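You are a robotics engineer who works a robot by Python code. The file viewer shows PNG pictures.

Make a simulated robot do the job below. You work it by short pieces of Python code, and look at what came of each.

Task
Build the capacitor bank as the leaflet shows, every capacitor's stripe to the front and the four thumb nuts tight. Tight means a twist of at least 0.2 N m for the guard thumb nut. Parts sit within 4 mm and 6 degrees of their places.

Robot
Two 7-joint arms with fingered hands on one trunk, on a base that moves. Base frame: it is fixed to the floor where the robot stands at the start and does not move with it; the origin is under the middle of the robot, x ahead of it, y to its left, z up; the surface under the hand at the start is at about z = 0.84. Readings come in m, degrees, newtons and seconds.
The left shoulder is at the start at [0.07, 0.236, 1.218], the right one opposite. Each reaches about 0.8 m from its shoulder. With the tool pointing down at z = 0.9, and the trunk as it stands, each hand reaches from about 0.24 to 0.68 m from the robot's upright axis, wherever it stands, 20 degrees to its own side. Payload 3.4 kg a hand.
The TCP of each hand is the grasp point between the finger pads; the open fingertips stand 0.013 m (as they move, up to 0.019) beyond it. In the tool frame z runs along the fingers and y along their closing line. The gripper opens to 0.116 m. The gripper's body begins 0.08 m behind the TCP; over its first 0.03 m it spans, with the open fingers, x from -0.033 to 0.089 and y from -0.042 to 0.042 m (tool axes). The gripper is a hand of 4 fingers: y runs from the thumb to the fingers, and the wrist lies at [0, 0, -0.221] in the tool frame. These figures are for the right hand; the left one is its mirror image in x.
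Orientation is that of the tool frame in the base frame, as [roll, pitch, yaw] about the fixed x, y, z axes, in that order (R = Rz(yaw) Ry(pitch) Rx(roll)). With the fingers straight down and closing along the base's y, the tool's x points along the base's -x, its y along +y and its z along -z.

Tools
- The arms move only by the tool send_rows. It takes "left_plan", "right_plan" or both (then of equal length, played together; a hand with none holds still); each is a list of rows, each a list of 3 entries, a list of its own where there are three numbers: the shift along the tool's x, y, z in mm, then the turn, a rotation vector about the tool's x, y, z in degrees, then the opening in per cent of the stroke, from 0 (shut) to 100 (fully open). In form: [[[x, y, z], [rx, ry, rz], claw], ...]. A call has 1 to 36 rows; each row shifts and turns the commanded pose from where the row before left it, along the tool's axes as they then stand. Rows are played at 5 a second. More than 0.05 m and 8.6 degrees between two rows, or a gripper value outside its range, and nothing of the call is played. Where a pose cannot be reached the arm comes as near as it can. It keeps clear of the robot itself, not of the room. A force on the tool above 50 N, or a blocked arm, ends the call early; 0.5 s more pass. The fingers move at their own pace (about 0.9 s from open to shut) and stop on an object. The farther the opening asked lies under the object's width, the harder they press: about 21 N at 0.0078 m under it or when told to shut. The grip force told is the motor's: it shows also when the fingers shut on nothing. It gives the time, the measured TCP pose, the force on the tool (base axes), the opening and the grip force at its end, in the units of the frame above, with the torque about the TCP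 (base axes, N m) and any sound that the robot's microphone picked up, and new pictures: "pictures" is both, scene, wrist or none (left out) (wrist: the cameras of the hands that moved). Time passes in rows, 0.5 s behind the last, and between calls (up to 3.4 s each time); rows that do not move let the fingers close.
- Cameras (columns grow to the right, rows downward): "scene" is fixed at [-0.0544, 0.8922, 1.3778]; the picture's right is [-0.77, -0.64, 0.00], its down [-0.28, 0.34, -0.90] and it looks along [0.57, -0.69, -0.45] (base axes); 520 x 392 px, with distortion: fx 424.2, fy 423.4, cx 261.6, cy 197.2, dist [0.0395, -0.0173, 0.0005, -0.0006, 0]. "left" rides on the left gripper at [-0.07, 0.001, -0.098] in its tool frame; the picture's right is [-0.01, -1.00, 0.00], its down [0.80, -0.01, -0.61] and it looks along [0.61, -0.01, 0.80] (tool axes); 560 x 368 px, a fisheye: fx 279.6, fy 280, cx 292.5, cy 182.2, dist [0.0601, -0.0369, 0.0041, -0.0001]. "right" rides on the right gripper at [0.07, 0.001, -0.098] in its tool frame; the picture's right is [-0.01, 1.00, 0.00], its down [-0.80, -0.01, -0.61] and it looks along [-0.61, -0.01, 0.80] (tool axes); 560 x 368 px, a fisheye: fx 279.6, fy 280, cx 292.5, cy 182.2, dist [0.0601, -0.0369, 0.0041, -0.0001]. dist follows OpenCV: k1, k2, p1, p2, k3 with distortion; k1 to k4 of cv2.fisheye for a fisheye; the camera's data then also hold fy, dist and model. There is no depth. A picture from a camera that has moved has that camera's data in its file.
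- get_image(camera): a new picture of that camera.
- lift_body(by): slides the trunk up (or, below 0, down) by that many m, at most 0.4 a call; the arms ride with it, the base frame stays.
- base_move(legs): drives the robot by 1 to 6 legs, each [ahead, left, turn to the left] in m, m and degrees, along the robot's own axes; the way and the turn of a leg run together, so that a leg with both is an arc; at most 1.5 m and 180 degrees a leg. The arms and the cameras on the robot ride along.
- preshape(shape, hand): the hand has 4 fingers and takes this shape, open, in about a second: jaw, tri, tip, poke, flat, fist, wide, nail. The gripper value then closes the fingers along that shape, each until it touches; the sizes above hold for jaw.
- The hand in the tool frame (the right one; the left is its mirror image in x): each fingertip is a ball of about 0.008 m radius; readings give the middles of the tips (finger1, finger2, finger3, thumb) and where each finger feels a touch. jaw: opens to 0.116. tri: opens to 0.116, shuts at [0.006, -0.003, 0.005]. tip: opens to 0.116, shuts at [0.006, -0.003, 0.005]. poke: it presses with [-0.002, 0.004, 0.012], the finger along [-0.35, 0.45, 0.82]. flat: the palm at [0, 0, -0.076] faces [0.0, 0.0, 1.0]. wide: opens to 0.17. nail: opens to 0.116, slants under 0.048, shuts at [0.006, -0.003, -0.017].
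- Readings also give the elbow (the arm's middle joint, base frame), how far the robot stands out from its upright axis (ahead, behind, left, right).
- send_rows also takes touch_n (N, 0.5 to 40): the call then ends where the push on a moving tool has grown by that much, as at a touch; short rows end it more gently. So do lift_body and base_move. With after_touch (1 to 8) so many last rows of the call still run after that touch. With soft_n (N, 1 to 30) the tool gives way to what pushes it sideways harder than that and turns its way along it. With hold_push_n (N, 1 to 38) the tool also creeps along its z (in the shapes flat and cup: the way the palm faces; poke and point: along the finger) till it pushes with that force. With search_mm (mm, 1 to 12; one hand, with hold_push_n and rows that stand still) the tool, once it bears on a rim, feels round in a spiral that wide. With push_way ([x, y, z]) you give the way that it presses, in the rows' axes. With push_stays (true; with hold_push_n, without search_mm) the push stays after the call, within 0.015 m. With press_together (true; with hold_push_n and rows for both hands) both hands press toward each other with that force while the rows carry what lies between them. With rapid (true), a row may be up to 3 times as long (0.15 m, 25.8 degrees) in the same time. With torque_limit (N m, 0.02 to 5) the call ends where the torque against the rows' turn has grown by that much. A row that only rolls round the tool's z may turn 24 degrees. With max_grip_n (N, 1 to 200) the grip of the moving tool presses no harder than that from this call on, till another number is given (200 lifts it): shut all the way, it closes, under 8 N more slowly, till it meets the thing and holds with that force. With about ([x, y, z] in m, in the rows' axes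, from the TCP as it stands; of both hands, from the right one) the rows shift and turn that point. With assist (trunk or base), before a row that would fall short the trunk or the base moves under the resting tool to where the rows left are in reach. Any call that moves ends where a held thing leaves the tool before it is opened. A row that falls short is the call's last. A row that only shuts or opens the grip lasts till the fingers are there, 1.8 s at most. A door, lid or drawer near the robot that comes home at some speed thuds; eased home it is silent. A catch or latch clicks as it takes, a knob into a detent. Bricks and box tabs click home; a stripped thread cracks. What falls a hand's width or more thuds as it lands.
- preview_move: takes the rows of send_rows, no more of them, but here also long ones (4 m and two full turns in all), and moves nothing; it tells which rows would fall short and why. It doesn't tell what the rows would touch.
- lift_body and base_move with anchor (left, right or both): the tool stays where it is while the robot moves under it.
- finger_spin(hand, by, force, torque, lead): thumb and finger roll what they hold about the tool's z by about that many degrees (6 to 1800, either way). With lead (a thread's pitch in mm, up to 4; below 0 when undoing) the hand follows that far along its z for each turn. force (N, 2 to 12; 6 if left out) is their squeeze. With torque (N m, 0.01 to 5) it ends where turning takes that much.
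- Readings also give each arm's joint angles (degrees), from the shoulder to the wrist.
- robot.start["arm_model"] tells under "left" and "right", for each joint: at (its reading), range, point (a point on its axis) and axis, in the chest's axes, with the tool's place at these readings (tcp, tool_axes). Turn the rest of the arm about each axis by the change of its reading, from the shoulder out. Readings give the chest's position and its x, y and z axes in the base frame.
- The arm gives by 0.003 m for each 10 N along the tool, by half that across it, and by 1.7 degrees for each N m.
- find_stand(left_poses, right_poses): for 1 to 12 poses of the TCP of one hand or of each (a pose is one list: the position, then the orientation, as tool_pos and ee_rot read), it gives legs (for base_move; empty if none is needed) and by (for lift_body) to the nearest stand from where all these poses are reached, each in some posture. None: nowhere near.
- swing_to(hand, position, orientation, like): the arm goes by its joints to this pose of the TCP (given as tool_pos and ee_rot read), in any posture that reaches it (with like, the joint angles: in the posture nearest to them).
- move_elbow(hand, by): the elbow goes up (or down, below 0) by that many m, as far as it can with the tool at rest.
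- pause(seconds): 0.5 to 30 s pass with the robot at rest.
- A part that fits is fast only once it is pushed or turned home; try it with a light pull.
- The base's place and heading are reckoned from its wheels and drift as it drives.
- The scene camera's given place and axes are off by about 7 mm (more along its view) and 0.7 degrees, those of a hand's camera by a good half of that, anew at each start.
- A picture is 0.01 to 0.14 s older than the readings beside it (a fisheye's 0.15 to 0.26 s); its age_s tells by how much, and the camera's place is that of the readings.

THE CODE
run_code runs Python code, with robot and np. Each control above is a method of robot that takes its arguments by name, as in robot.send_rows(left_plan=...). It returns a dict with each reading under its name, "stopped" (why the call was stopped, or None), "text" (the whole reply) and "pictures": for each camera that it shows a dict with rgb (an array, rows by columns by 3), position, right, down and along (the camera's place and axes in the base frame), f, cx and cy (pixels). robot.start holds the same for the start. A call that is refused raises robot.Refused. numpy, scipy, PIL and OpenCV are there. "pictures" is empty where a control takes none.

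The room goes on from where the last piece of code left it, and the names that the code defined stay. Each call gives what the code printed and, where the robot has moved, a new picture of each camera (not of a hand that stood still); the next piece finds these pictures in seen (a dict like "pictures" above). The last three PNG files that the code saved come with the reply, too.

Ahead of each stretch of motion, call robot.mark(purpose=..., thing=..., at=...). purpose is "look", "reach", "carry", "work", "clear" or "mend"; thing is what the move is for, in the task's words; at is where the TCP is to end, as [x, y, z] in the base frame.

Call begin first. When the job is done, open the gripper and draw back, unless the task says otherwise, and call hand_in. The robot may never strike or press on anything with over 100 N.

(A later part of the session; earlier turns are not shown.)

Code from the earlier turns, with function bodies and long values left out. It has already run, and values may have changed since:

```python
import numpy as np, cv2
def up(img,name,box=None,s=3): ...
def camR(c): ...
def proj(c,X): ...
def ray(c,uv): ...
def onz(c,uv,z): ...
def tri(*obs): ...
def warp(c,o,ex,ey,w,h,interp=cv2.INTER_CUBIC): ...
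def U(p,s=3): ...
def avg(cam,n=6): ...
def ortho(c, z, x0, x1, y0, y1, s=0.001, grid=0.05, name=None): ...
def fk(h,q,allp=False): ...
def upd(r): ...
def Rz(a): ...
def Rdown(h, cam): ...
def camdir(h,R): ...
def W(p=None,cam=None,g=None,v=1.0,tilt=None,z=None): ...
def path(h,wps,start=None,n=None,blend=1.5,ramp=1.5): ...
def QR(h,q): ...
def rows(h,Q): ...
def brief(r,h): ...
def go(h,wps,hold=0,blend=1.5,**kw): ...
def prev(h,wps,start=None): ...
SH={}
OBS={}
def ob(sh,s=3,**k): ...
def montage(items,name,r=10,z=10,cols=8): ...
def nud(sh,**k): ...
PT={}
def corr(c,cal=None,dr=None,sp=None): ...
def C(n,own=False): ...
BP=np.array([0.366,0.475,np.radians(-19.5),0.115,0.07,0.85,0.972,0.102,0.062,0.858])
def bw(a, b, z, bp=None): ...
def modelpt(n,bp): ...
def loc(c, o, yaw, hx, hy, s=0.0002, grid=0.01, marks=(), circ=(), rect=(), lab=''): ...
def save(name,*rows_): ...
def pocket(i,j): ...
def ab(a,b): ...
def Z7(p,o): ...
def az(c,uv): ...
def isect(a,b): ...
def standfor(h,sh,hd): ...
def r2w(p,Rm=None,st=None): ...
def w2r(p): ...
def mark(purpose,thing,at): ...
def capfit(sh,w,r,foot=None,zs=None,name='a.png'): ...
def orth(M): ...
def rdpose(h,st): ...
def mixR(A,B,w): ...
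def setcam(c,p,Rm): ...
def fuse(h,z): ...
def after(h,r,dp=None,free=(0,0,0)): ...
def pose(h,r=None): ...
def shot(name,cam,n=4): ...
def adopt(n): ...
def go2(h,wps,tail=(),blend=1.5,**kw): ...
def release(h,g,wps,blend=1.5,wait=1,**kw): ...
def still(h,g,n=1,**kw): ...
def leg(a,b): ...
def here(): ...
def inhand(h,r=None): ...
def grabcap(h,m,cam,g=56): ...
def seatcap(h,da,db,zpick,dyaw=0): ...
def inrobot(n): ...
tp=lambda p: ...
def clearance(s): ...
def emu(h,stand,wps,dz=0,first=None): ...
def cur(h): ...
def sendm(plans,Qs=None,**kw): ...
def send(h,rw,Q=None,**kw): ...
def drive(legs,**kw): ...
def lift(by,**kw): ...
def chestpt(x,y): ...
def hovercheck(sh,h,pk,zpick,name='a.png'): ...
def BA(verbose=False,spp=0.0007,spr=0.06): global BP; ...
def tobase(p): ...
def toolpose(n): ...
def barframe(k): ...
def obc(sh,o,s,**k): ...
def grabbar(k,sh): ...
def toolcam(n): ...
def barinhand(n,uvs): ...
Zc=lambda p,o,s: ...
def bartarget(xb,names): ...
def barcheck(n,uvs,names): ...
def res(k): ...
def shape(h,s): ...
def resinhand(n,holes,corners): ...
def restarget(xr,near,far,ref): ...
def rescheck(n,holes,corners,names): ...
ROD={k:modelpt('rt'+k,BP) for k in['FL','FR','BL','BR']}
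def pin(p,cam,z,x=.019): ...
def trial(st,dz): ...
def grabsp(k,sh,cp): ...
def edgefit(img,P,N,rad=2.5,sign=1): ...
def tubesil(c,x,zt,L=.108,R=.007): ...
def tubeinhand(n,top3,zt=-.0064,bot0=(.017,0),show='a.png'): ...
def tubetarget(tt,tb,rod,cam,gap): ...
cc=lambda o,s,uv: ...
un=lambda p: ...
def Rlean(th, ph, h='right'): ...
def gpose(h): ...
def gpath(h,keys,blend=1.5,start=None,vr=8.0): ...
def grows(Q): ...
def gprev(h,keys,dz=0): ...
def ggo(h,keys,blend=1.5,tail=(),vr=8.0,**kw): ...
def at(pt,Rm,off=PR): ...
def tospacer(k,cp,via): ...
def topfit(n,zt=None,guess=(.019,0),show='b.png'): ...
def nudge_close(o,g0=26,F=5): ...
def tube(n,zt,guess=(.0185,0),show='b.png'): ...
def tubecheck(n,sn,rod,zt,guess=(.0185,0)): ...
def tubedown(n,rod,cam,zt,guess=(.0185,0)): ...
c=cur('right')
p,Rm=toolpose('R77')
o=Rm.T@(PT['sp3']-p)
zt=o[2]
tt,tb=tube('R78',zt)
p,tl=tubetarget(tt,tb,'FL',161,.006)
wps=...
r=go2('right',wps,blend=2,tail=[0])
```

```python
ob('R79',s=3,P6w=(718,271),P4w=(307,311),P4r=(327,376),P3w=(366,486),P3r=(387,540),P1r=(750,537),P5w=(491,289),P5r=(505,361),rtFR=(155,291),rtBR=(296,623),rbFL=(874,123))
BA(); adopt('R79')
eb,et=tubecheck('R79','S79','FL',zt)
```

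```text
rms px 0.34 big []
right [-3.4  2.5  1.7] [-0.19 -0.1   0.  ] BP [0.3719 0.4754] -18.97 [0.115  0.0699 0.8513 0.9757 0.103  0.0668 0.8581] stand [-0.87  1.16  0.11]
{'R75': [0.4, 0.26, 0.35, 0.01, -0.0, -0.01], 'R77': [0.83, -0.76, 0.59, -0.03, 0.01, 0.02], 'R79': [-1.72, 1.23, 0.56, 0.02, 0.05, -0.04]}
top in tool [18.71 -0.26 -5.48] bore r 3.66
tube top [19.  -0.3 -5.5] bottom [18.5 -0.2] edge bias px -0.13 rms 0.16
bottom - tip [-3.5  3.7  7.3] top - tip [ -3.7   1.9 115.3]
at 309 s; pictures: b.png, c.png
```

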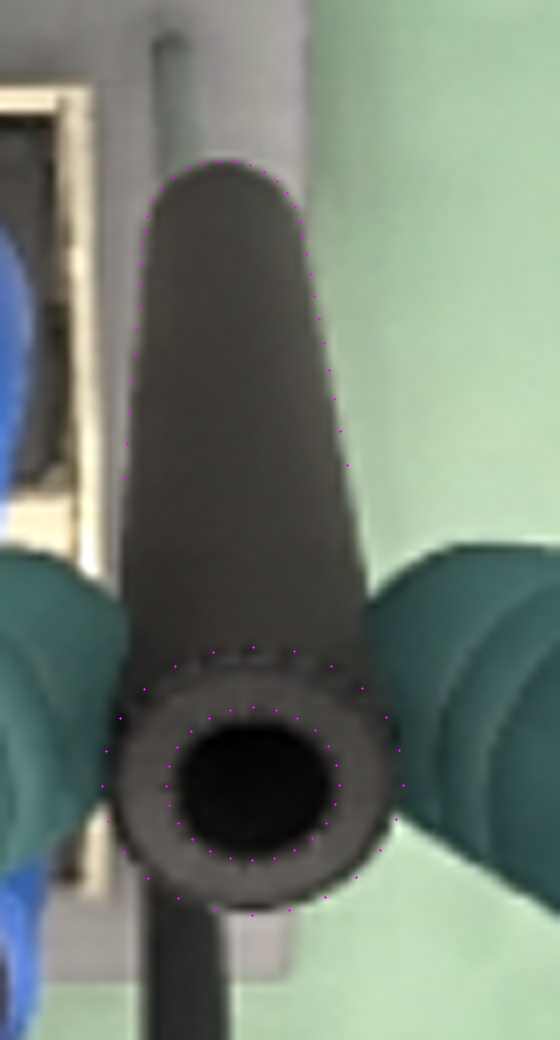

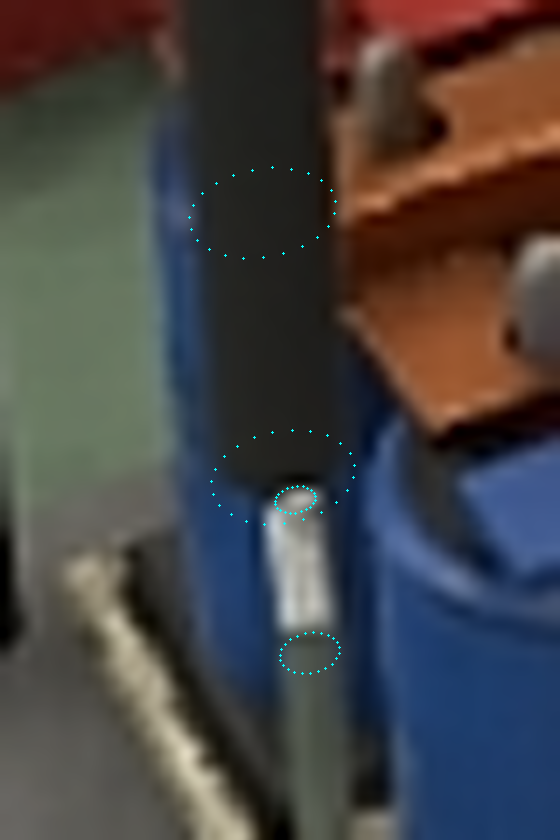

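```python
tt,tb=tube('R79',zt,show=None); p,tl=tubetarget(tt,tb,'FL',161,.003)
r=go2('right',[W(p,161,tilt=tl,v=.1)],blend=.6,tail=[0])
shot('R80','right'); shot('S80','scene')
def autoob(n,ref,names,w=5,srch=7):
    # carry landmark picks from a nearby picture over by template matching
    g0=cv2.resize(SH[ref]['rgb'],None,fx=4,fy=4,interpolation=cv2.INTER_CUBIC).astype(np.float32); g1=cv2.resize(SH[n]['rgb'],None,fx=4,fy=4,interpolation=cv2.INTER_CUBIC).astype(np.float32); out={}
    for k in names:
        if (ref,k) not in OBS: continue
        P_=PT[k] if modelpt(k,BP) is None else modelpt(k,BP); a=(OBS[(ref,k)]+.5)*4-.5; b=(proj(C(n),P_)+.5)*4-.5
        T_=cv2.getRectSubPix(g0,(8*w+1,8*w+1),tuple(map(float,a))); S_=cv2.getRectSubPix(g1,(8*(w+srch)+1,8*(w+srch)+1),tuple(map(float,b)))
        m=cv2.matchTemplate(S_,T_,cv2.TM_CCOEFF_NORMED); j=np.unravel_index(m.argmax(),m.shape)
        if m.max()>.85: OBS[(n,k)]=(b+[j[1]-4*srch,j[0]-4*srch]+.5)/4-.5
        out[k]=round(float(m.max()),2)
    print(out)
autoob('R80','R79',[k for s,k in OBS if s=='R79'],w=4)
BA(); adopt('R80'); eb,et=tubecheck('R80','S80','FL',zt)
```

```text
top in tool [18.71 -0.26 -5.48] bore r 3.66
tube top [19.  -0.3 -5.5] bottom [18.5 -0.2] edge bias px -0.13 rms 0.16
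right t 309.9 stop None pos [0.3611 0.6008 1.0812] cam 161.0 tilt [-0.07 -0.08] F [0.2, -0.3, 0.3] T [0.02, 0.01, -0.04] w 0.0073 gf 4.8 q [84.1, -9.6, -87.2, 70.8, 83.0, -91.5, 25.4]
    right_touch: [[0.0191, 0.0066, 0.0044], -, -, [0.0177, -0.0069, 0.0036]] | right joints allow a turn about the tool's z of: [150.0, -190.0]
{'P6w': 0.97, 'P4w': 0.98, 'P4r': 0.97, 'P3w': 0.98, 'P3r': 0.98, 'P1r': 0.96, 'P5w': 0.97, 'P5r': 0.93, 'rtFR': 0.94, 'rtBR': 0.89, 'rbFL': 0.96}
rms px 0.34 big []
right [-3.4  2.5  1.7] [-0.19 -0.11  0.  ] BP [0.3719 0.4754] -18.97 [0.115  0.0699 0.8513 0.9757 0.103  0.0668 0.8582] stand [-0.8   1.19  0.1 ]
{'R77': [0.81, -0.75, 0.59, -0.03, 0.01, 0.02], 'R79': [-1.79, 1.27, 0.52, 0.02, 0.05, -0.04], 'R80': [0.29, -0.1, 0.69, -0.02, -0.01, 0.01]}
top in tool [18.69 -0.26 -5.48] bore r 3.63
tube top [19.  -0.3 -5.5] bottom [18.2 -0.4] edge bias px 0.35 rms 0.46
bottom - tip [ 0.6 -0.6  3.5] top - tip [  0.3  -0.5 111.5]
at 310 s; pictures: scene, right, b.png, c.png
```

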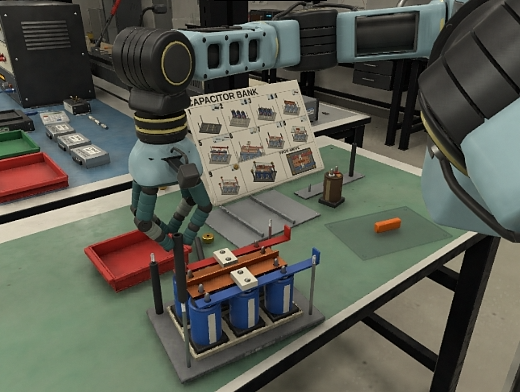

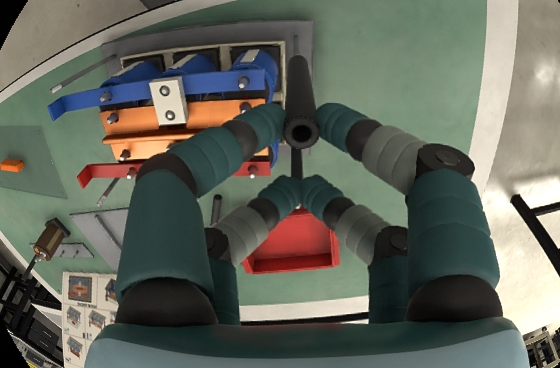

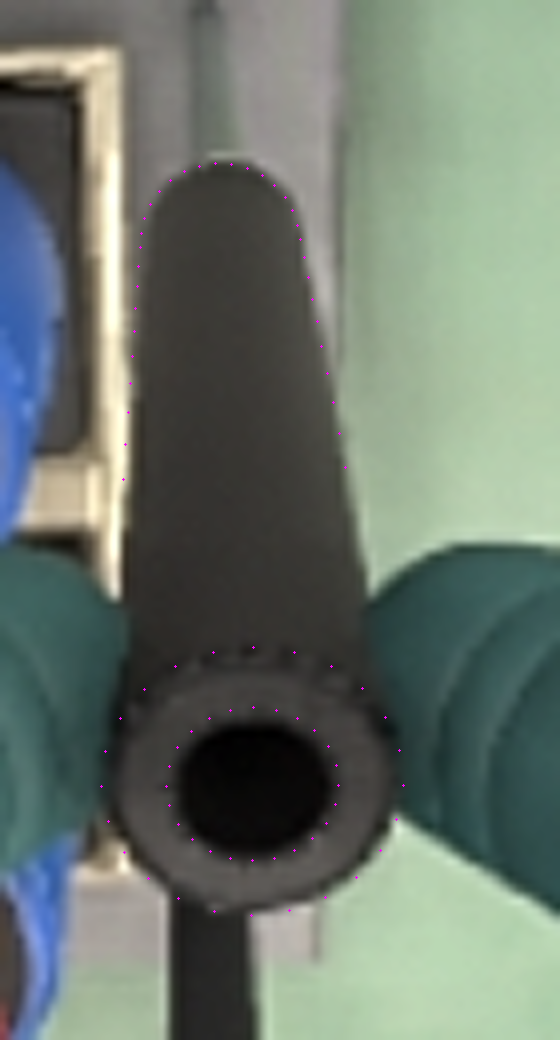

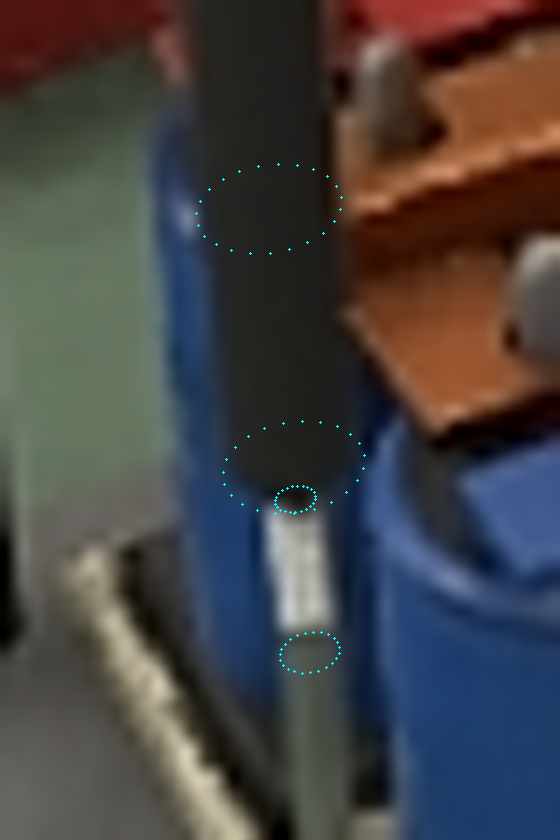

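```python
def slide(d=(0,0)):
    c=cur('right')
    r=go2('right',[W([c[0]+d[0],c[1]+d[1],c[2]-.014],tilt=c[4:6],v=.08),W(z=.962,v=.2),W(z=.944,v=.09)],blend=.6,touch_n=2.5); print(r['right_fingertips']); return r
r=slide((-.0004,.0004))
shot('R81','right'); shot('S81','scene'); up(SH['R81']['rgb'],'a.png'); up(SH['S81']['rgb'],'c.png',(130,270,240,390),8)
```

```text
right t 316.5 stop stopped in row 21 (right hand): the force on the tool changed by as much as was asked; the commanded pose now lies on the row's line, as far along as the tool got pos [0.361  0.6006 0.9514] cam 161.0 tilt [-0.09 -0.07] F [-0.8, 1.0, -0.1] T [-0.02, 0.02, 0.01] w 0.0072 gf 5.1 q [71.7, -12.5, -97.2, 61.0, 75.5, -78.8, 21.4]
    right_touch: [[0.0185, 0.0077, 0.0034], -, -, [0.0176, -0.0065, 0.004]] | right joints allow a turn about the tool's z of: [150.0, -190.0] | stopped in row 21 (right hand): the force on the tool changed by as much as was asked; the commanded pose now lies on the row's line, as far along as the tool got
[[0.0194, 0.0131, 0.0036], [-0.0193, 0.0053, 0.0049], [-0.0187, -0.0071, 0.0034], [0.0187, -0.0133, 0.0034]]
at 316 s; pictures: scene, right, a.png, c.png
```

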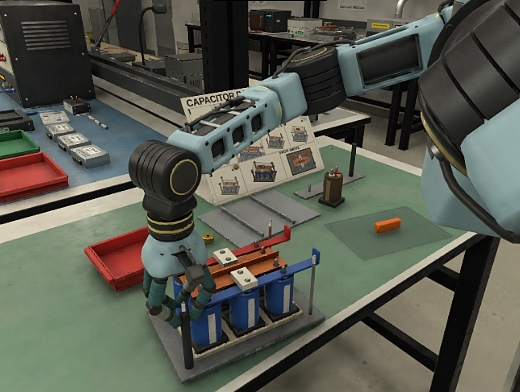

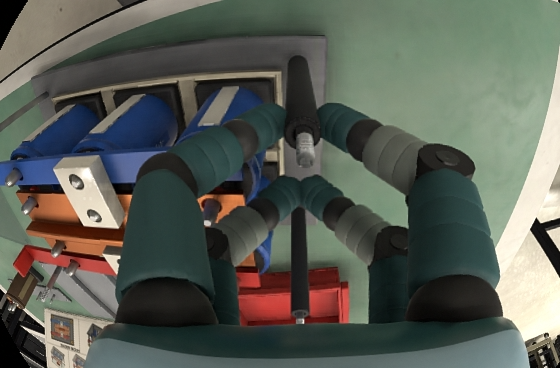

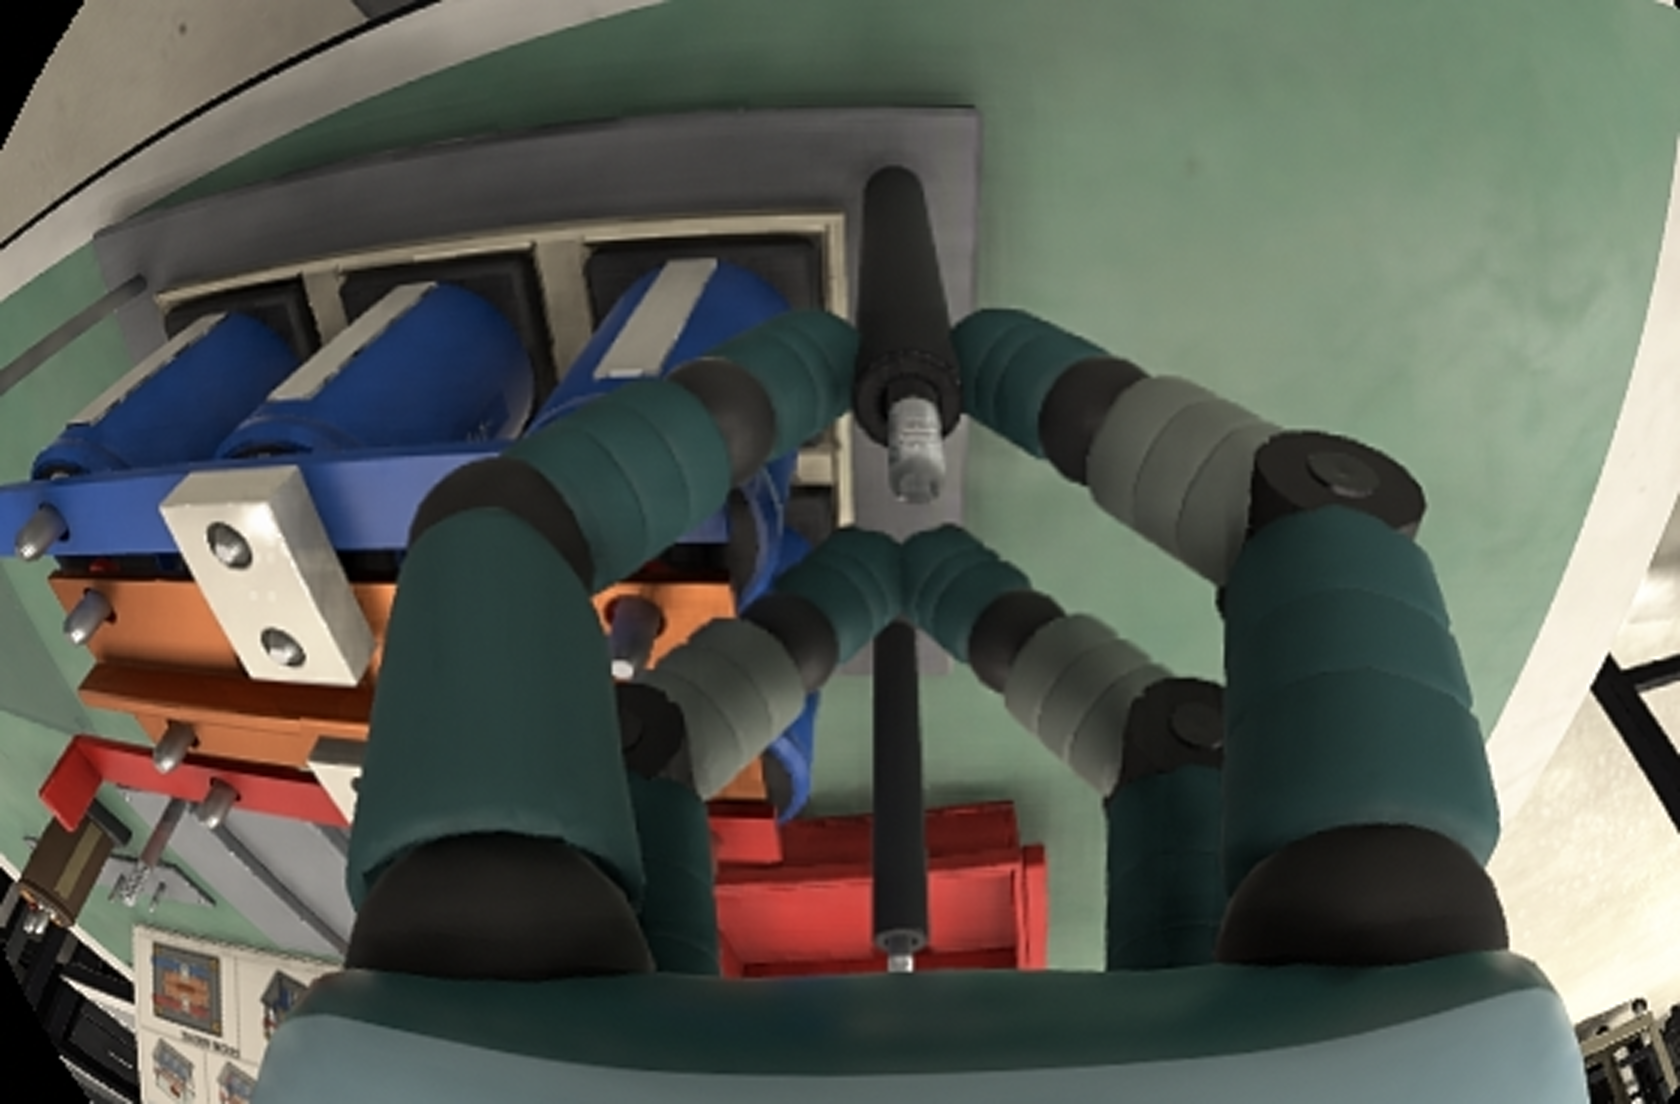

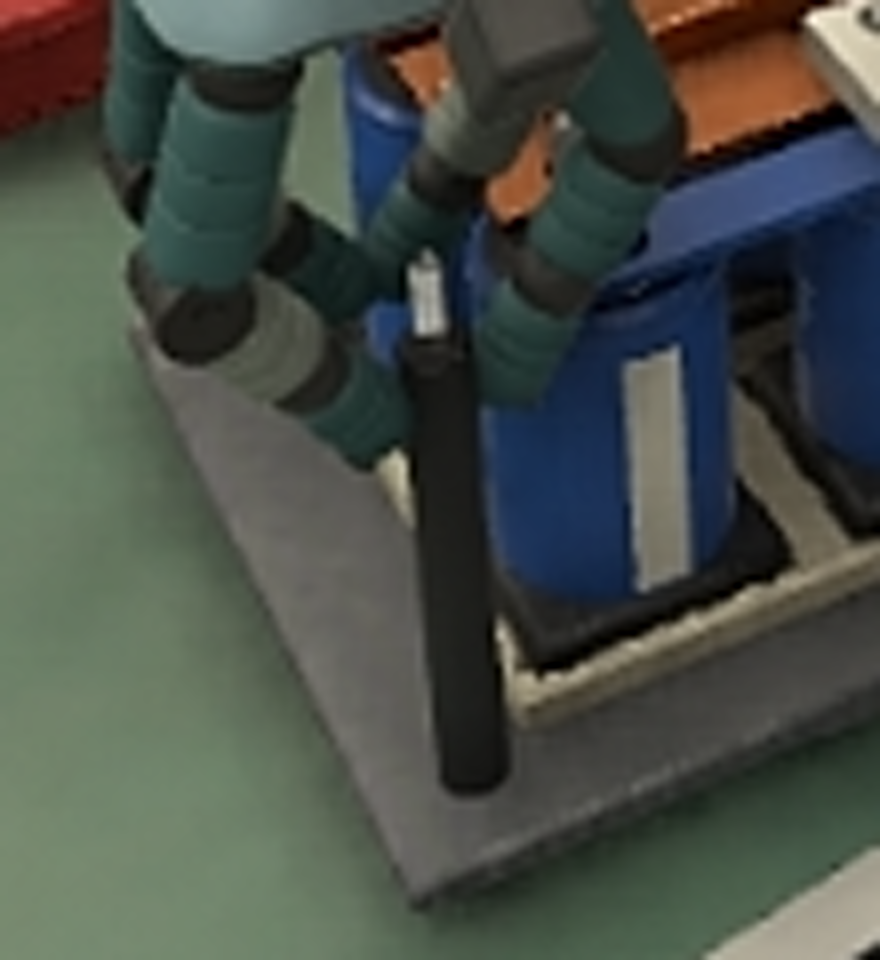

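```python
c=cur('right'); mark('clear','spacer',[c[0],c[1],1.0])
r=release('right',19,[W(z=1.0,v=.6,tilt=(0,0))],blend=1)
via=[W([.43,.45,1.035],180,26),W([.53,-.12,1.02],222,26)]
prev('right',via+[W(pin(PT['sp4'],226,.995),226),W(z=.945),W(z=1.08),W([.45,.15,1.11],280),W(pin(ROD['FR'],341,1.1),341),W(z=.945)])
```

```text
right t 318.5 stop None pos [0.3611 0.6003 0.9998] cam 161.0 tilt [-0.04 -0.02] F [0.2, -0.1, 0.0] T [-0.02, -0.01, -0.02] w 0.0214 gf 0.1 q [76.0, -10.5, -93.0, 66.7, 77.3, -84.2, 23.5]
    right joints allow a turn about the tool's z of: [150.0, -190.0]
43 rows: every row is in reach
right fingertips at the last pose, as now bent (base frame): [[0.263, 0.37, 0.942], [0.227, 0.382, 0.941], [0.239, 0.418, 0.941], [0.275, 0.406, 0.941]]
at 318 s; pictures: scene, right
```

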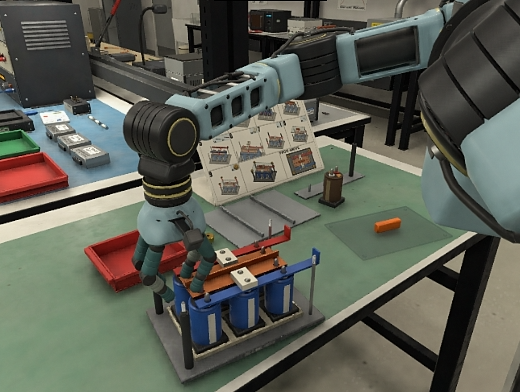

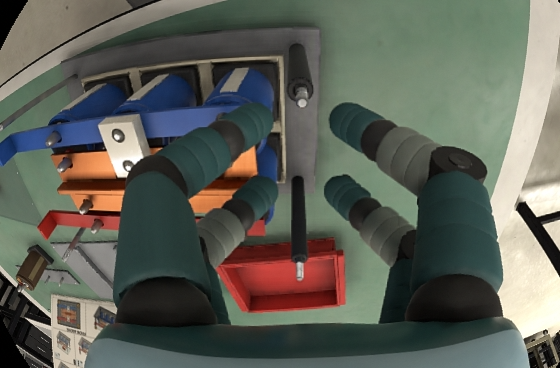

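```python
mark('reach','spacer',pin(PT['sp4'],226,.945))
r=go2('right',via+[W(pin(PT['sp4'],226,.995),226,26,v=.9),W(z=.945,v=.35)],tail=[26],max_grip_n=5)
shot('R82','right'); up(SH['R82']['rgb'],'a.png'); t=topfit('R82')
```

```text
right t 324.3 stop None pos [ 0.543  -0.1971  0.9449] cam 226.0 tilt [-0.02  0.06] F [0.5, 0.3, -0.1] T [0.0, 0.02, 0.0] w 0.0287 gf 0.0 q [64.0, 74.9, -94.0, 42.2, 107.9, -65.9, -156.0]
    right joints allow a turn about the tool's z of: [330.0, -10.0]
top in tool [19.89  1.55 -6.04] bore r 3.64
at 324 s; pictures: scene, right, a.png, b.png
```

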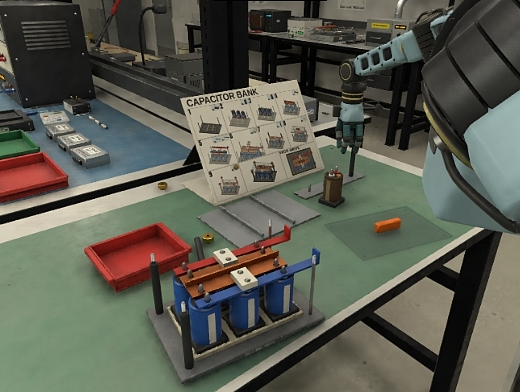

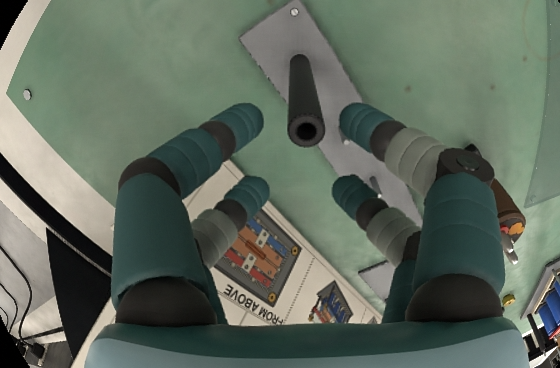

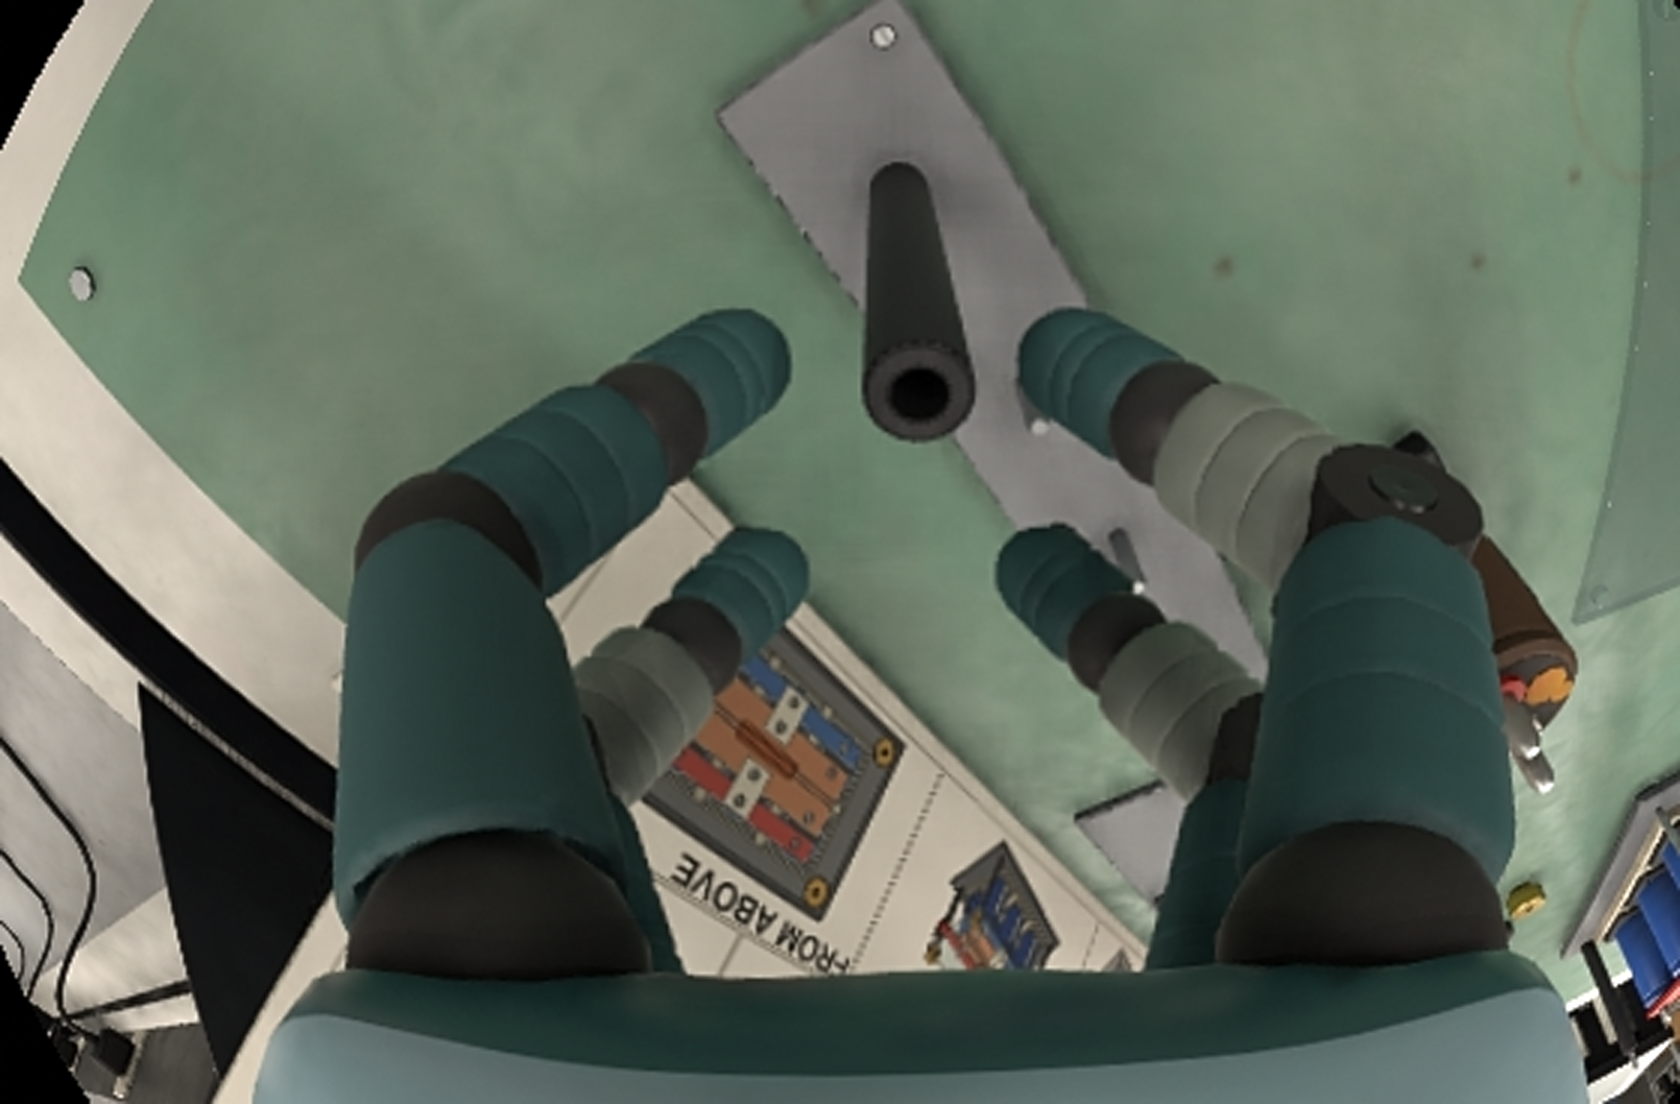

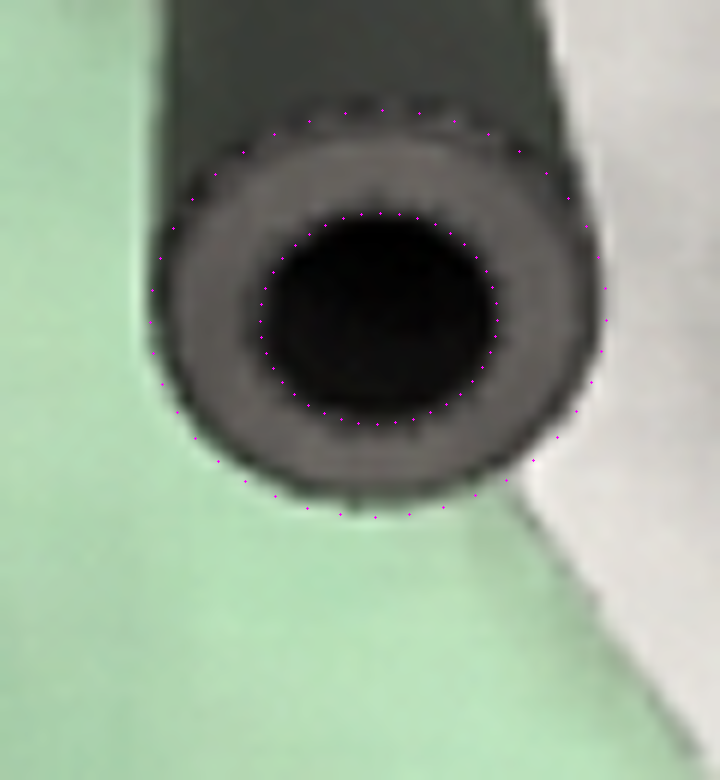

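```python
ob('R82',s=3,sp4=(919,390),scr3=(883,36))
BA(); adopt('R82'); p,Rm=toolpose('R82'); o=Rm.T@(PT['sp4']-p); print('in tool',(o*1000).round(2)); zt=o[2]
r=nudge_close(o-[.0006,0,0]); print(r['right_fingertips'])
shot('R83','right'); tt,tb=tube('R83',zt)
```

```text
rms px 0.34 big []
right [-3.4  2.6  1.7] [-0.18 -0.11  0.01] BP [0.3719 0.4754] -18.97 [0.115  0.0699 0.8513 0.9757 0.103  0.0668 0.8582] stand [-0.69  1.12  0.11]
{'R79': [-1.8, 1.29, 0.51, 0.02, 0.05, -0.04], 'R80': [0.27, -0.08, 0.68, -0.02, -0.01, 0.01], 'R82': [0.9, -0.09, 0.51, -0.01, -0.02, 0.0]}
in tool [20.09  1.53 -5.33]
nudge [0.49 1.53 0.  ]
right t 326.7 stop None pos [ 0.5432 -0.1968  0.9451] cam 226.0 tilt [-0.04  0.11] F [-0.4, -0.4, 0.4] T [-0.01, 0.01, -0.04] w 0.0053 gf 2.5 q [64.0, 75.4, -94.0, 43.0, 107.8, -65.8, -155.6]
    right_mean force: [-0.12, -0.1, 0.11] | right_touch: [[0.0197, 0.0069, 0.0047], -, -, [0.0201, -0.0068, 0.0048]] | right joints allow a turn about the tool's z of: [330.0, -10.0]
[[0.0186, 0.0131, 0.0042], [-0.0187, 0.0071, 0.0035], [-0.0191, -0.0054, 0.0043], [0.0183, -0.0128, 0.0046]]
top in tool [20.39  0.38 -5.33] bore r 3.73
tube top [20.7  0.4 -5.3] bottom [19.2 -0.7] edge bias px 0.11 rms 0.17
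at 327 s; pictures: scene, right, b.png
```

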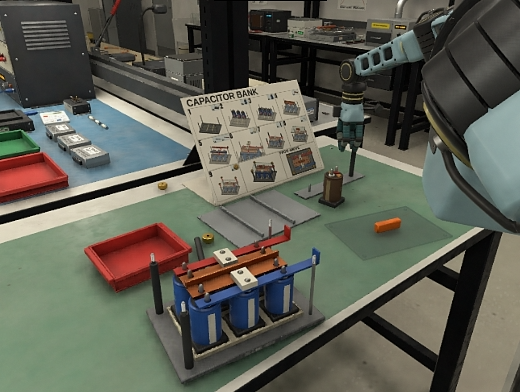

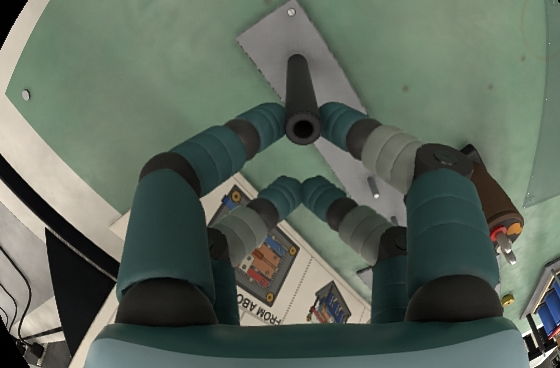

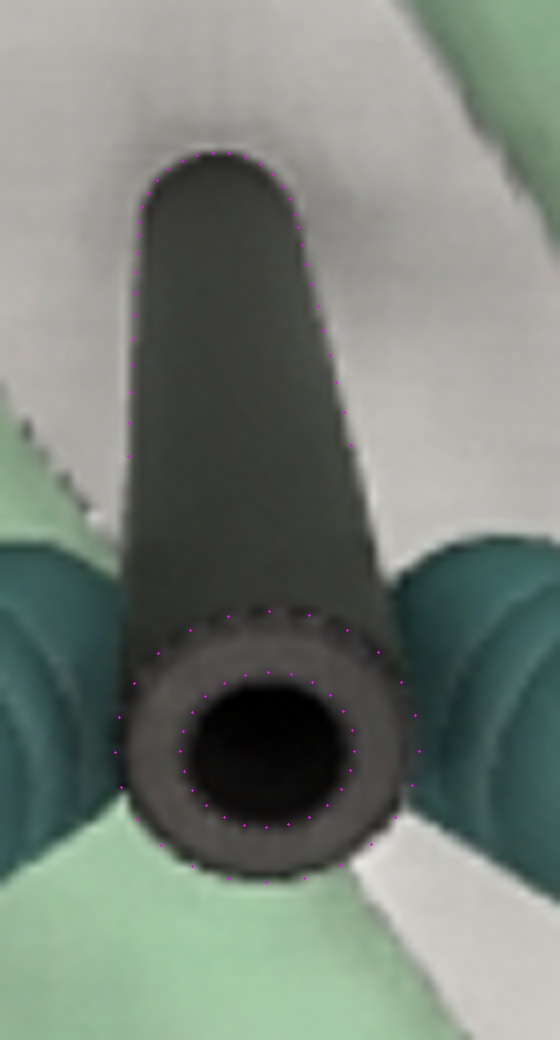

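```python
mark('carry','spacer',pin(ROD['FR'],341,.95))
r=go2('right',[W(z=.957,v=.2)],blend=1,tail=[0,0,0]); print(r['right_fingertips'])
shot('R84','right'); tt,tb=tube('R84',zt,show=None)
r=upd(robot.pause(seconds=2)); brief(r,'right'); print(r['right_fingertips'])
shot('R85','right'); tt,tb=tube('R85',zt)
```

```text
right t 328.5 stop None pos [ 0.5432 -0.1968  0.9569] cam 225.9 tilt [-0.02  0.06] F [0.5, 0.9, 0.1] T [0.06, 0.02, 0.01] w 0.0054 gf 4.4 q [65.6, 77.2, -93.4, 45.6, 105.9, -67.2, -154.2]
    right_mean force: [0.0, 0.13, 0.28] | right_touch: [[0.0195, 0.0071, 0.0048], -, -, [0.0204, -0.007, 0.0048]] | right joints allow a turn about the tool's z of: [320.0, -10.0]
[[0.0184, 0.0115, 0.0047], [-0.0182, 0.0063, 0.0032], [-0.0191, -0.0054, 0.0043], [0.0195, -0.012, 0.0051]]
top in tool [20.58  0.58 -5.33] bore r 3.79
tube top [20.9  0.6 -5.3] bottom [19.2 -1.7] edge bias px 0.27 rms 0.17
right t 330.5 stop None pos [ 0.5434 -0.1967  0.9567] cam 225.9 tilt [-0.02  0.06] F [0.4, 0.2, -0.8] T [0.0, 0.02, 0.02] w 0.0056 gf 5.0 q [65.6, 77.1, -93.4, 45.6, 105.9, -67.2, -154.2]
    right_mean force: [0.18, 0.1, -0.3] | right_touch: [[0.0203, 0.0067, 0.0058], -, -, [0.0204, -0.0072, 0.0053]]
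[[0.0184, 0.0115, 0.0047], [-0.0182, 0.0063, 0.0032], [-0.0191, -0.0054, 0.0043], [0.0195, -0.012, 0.0051]]
top in tool [20.78  0.35 -5.33] bore r 3.79
tube top [21.1  0.4 -5.3] bottom [19.4 -1.9] edge bias px 0.21 rms 0.16
at 331 s; pictures: scene, right, b.png
```

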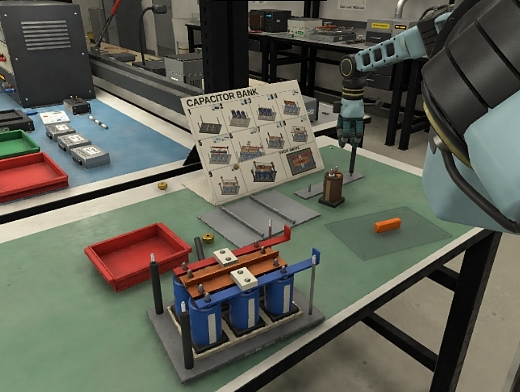

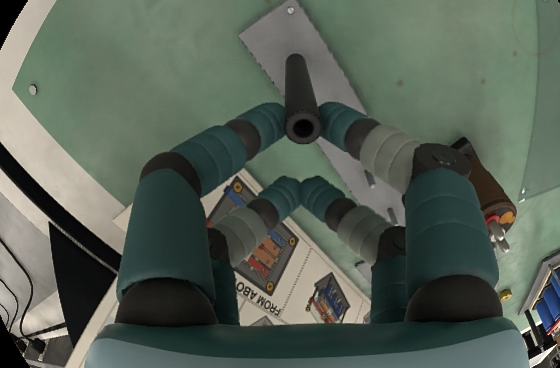

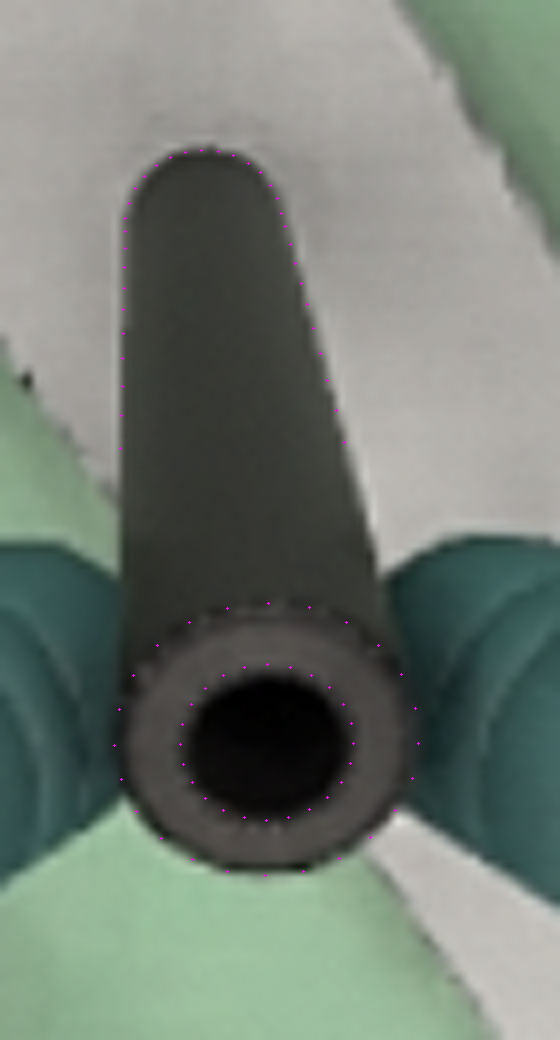

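```python
r=still('right',0,3,max_grip_n=3); print(r['right_fingertips'])
shot('R86','right'); tt,tb=tube('R86',zt,show=None)
r=upd(robot.pause(seconds=2.5)); brief(r,'right')
shot('R87','right'); tt,tb=tube('R87',zt,show=None)
```

```text
right t 331.5 stop None pos [ 0.5433 -0.1967  0.9566] cam 225.9 tilt [-0.04  0.11] F [-0.4, -0.4, -0.5] T [0.01, 0.0, 0.01] w 0.0051 gf 3.0 q [65.6, 77.2, -93.4, 45.6, 105.9, -67.2, -154.2]
    right_mean force: [0.1, -0.04, 0.05] | right_touch: [[0.0206, 0.0059, 0.0047], -, -, [0.0202, -0.0067, 0.0054]] | right joints allow a turn about the tool's z of: [320.0, -10.0]
[[0.0184, 0.0115, 0.0047], [-0.0182, 0.0063, 0.0032], [-0.0184, -0.0077, 0.0042], [0.0188, -0.0133, 0.0048]]
top in tool [20.78 -0.24 -5.33] bore r 3.78
tube top [21.1 -0.2 -5.3] bottom [19.6 -0.8] edge bias px 0.11 rms 0.14
right t 334.0 stop None pos [ 0.5435 -0.1966  0.9564] cam 225.9 tilt [-0.04  0.11] F [0.2, 0.2, 0.7] T [-0.02, 0.01, -0.01] w 0.0046 gf 2.7 q [65.6, 77.1, -93.4, 45.6, 105.9, -67.2, -154.2]
    right_mean force: [-0.06, -0.03, -0.24] | right_touch: [[0.0204, 0.0071, 0.0041], -, -, [0.0201, -0.0072, 0.0052]]
top in tool [20.87  0.12 -5.33] bore r 3.73
tube top [21.2  0.1 -5.3] bottom [19.3 -1.3] edge bias px 0.1 rms 0.14
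at 334 s; pictures: scene
```

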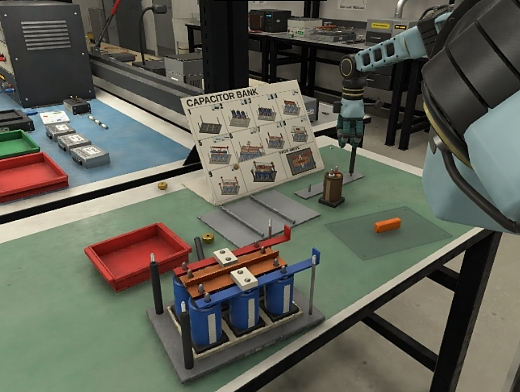

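```python
p,tl=tubetarget(tt,tb,'FR',341,.005); print(p,tl)
wps=[W(z=.975,v=.35),W(z=1.02,v=.7),W([.53,-.16,1.09],232,v=.8),W([.46,.16,1.11],285,v=.9),W([p[0],p[1],1.105],341,tilt=tl,v=.8),W(z=p[2],v=.3)]
r=go2('right',wps,blend=2,tail=[0]); print(r['right_elbow'],r['right_fingertips'])
shot('R88','right'); shot('S88','scene'); up(SH['R88']['rgb'],'a.png')
```

```text
[0.24851893 0.39626579 1.08316452] [-0.92584122 -0.32743794]
right t 340.4 stop None pos [0.2484 0.3963 1.0834] cam 341.0 tilt [-0.91 -0.36] F [0.8, 0.4, 0.2] T [-0.02, 0.01, -0.03] w 0.0043 gf 3.1 q [88.2, 23.9, -92.3, 135.1, 86.8, -90.0, -123.5]
    right_touch: [[0.02, 0.0064, 0.0051], -, -, [0.0201, -0.0068, 0.0049]] | right joints allow a turn about the tool's z of: [300.0, -40.0]
[0.4081, 0.1355, 1.3105] [[0.0184, 0.0115, 0.0047], [-0.0182, 0.0063, 0.0032], [-0.0184, -0.0077, 0.0042], [0.0188, -0.0133, 0.0048]]
at 340 s; pictures: scene, right, a.png
```

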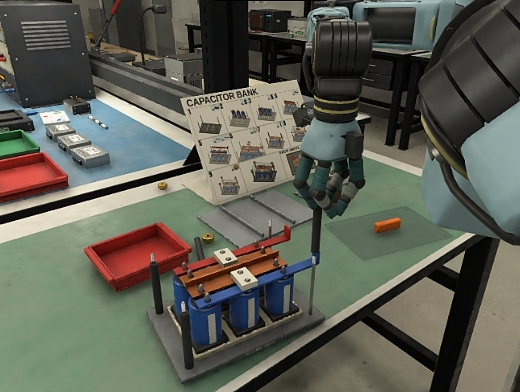

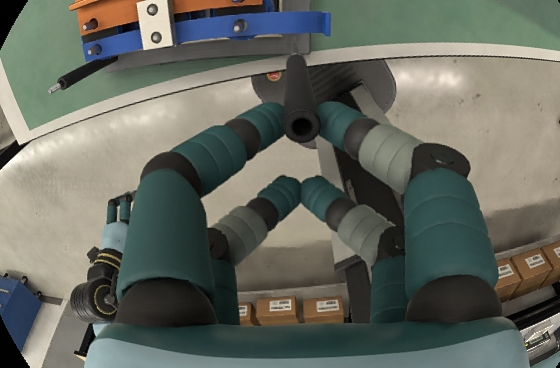

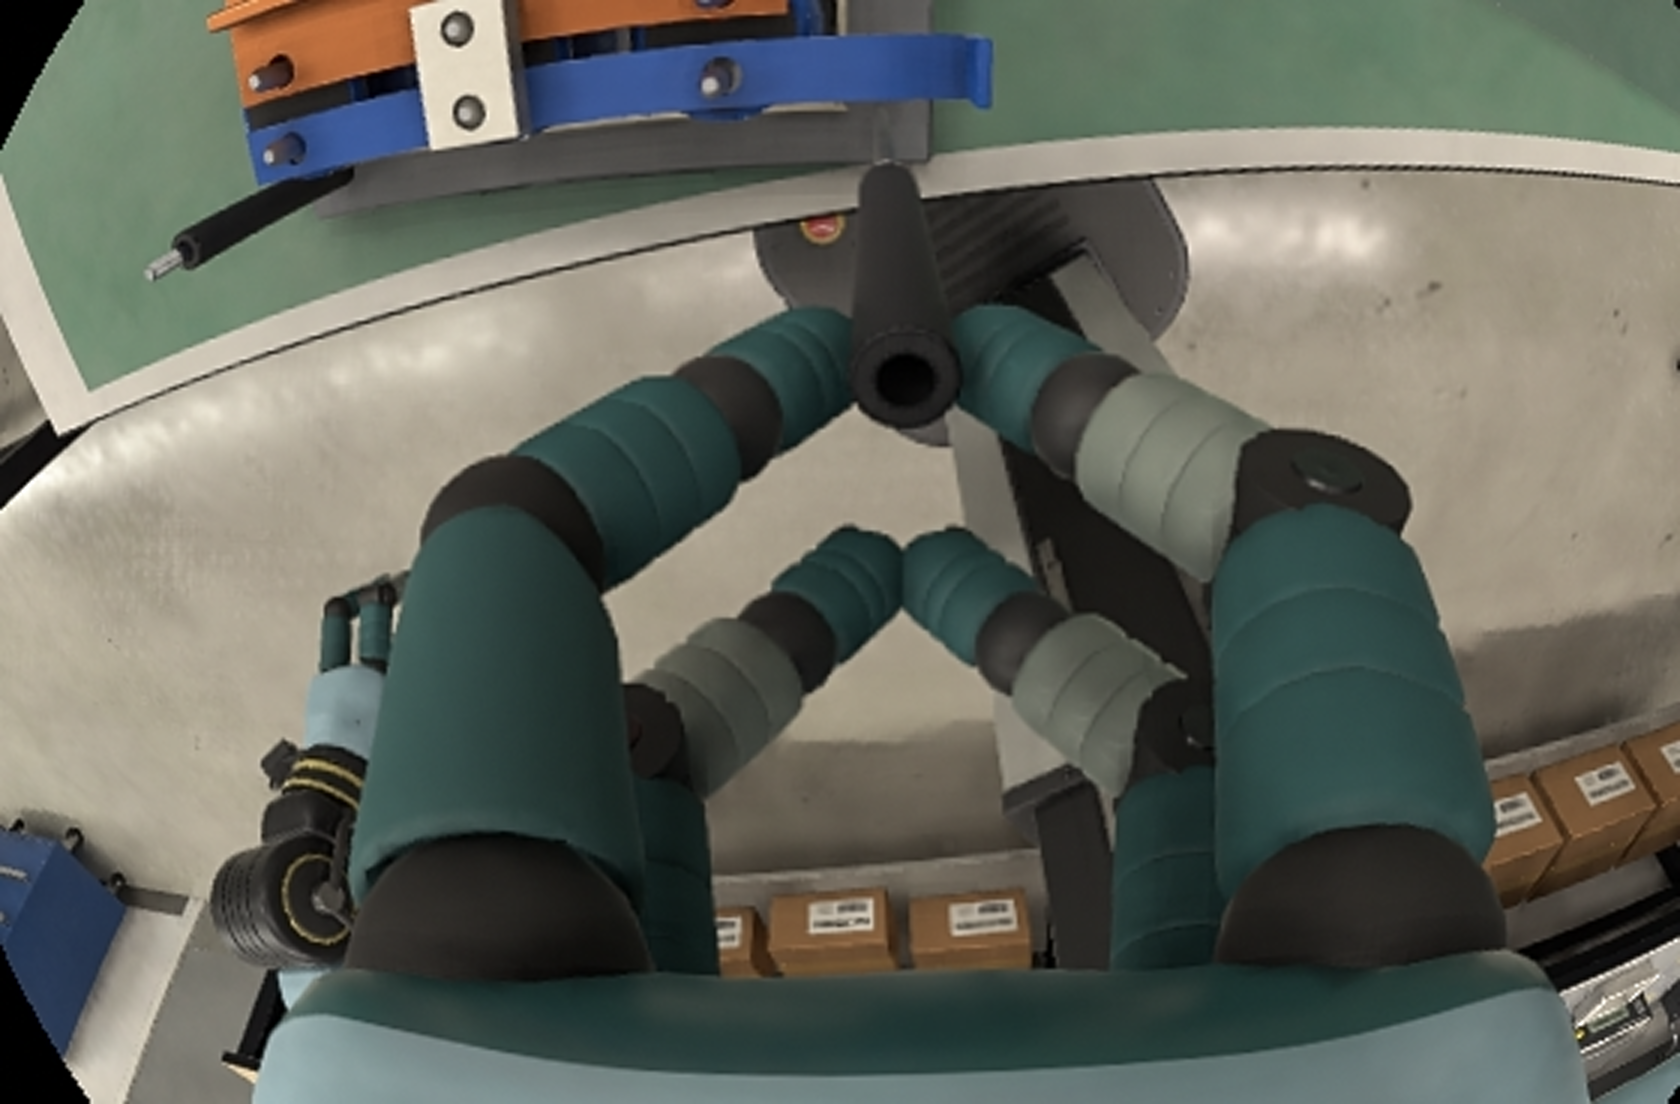

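```python
ob('R88',s=3,P4w=(710,86),P5w=(466,114),P5r=(454,30),P6w=(271,157),P6r=(256,81),rtFL=(149,275))
BA(); adopt('R88')
eb,et=tubecheck('R88','S88','FR',zt,guess=(.021,0))
```

```text
rms px 0.34 big []
right [-3.4  2.6  1.7] [-0.18 -0.11  0.01] BP [0.3719 0.4754] -18.97 [0.115  0.0699 0.8513 0.9757 0.103  0.0668 0.8582] stand [-0.7   1.19  0.11]
{'R80': [0.27, -0.14, 0.66, -0.02, -0.01, 0.01], 'R82': [0.91, -0.13, 0.51, -0.01, -0.02, -0.0], 'R88': [-0.13, 0.3, 0.5, 0.02, -0.0, -0.01]}
top in tool [21.48 -0.25 -5.33] bore r 3.66
tube top [21.8 -0.2 -5.3] bottom [18.9 -1.4] edge bias px 0.04 rms 0.16
bottom - tip [-0.4  0.4  5.4] top - tip [  0.5   0.4 113.4]
at 340 s; pictures: b.png, c.png
```

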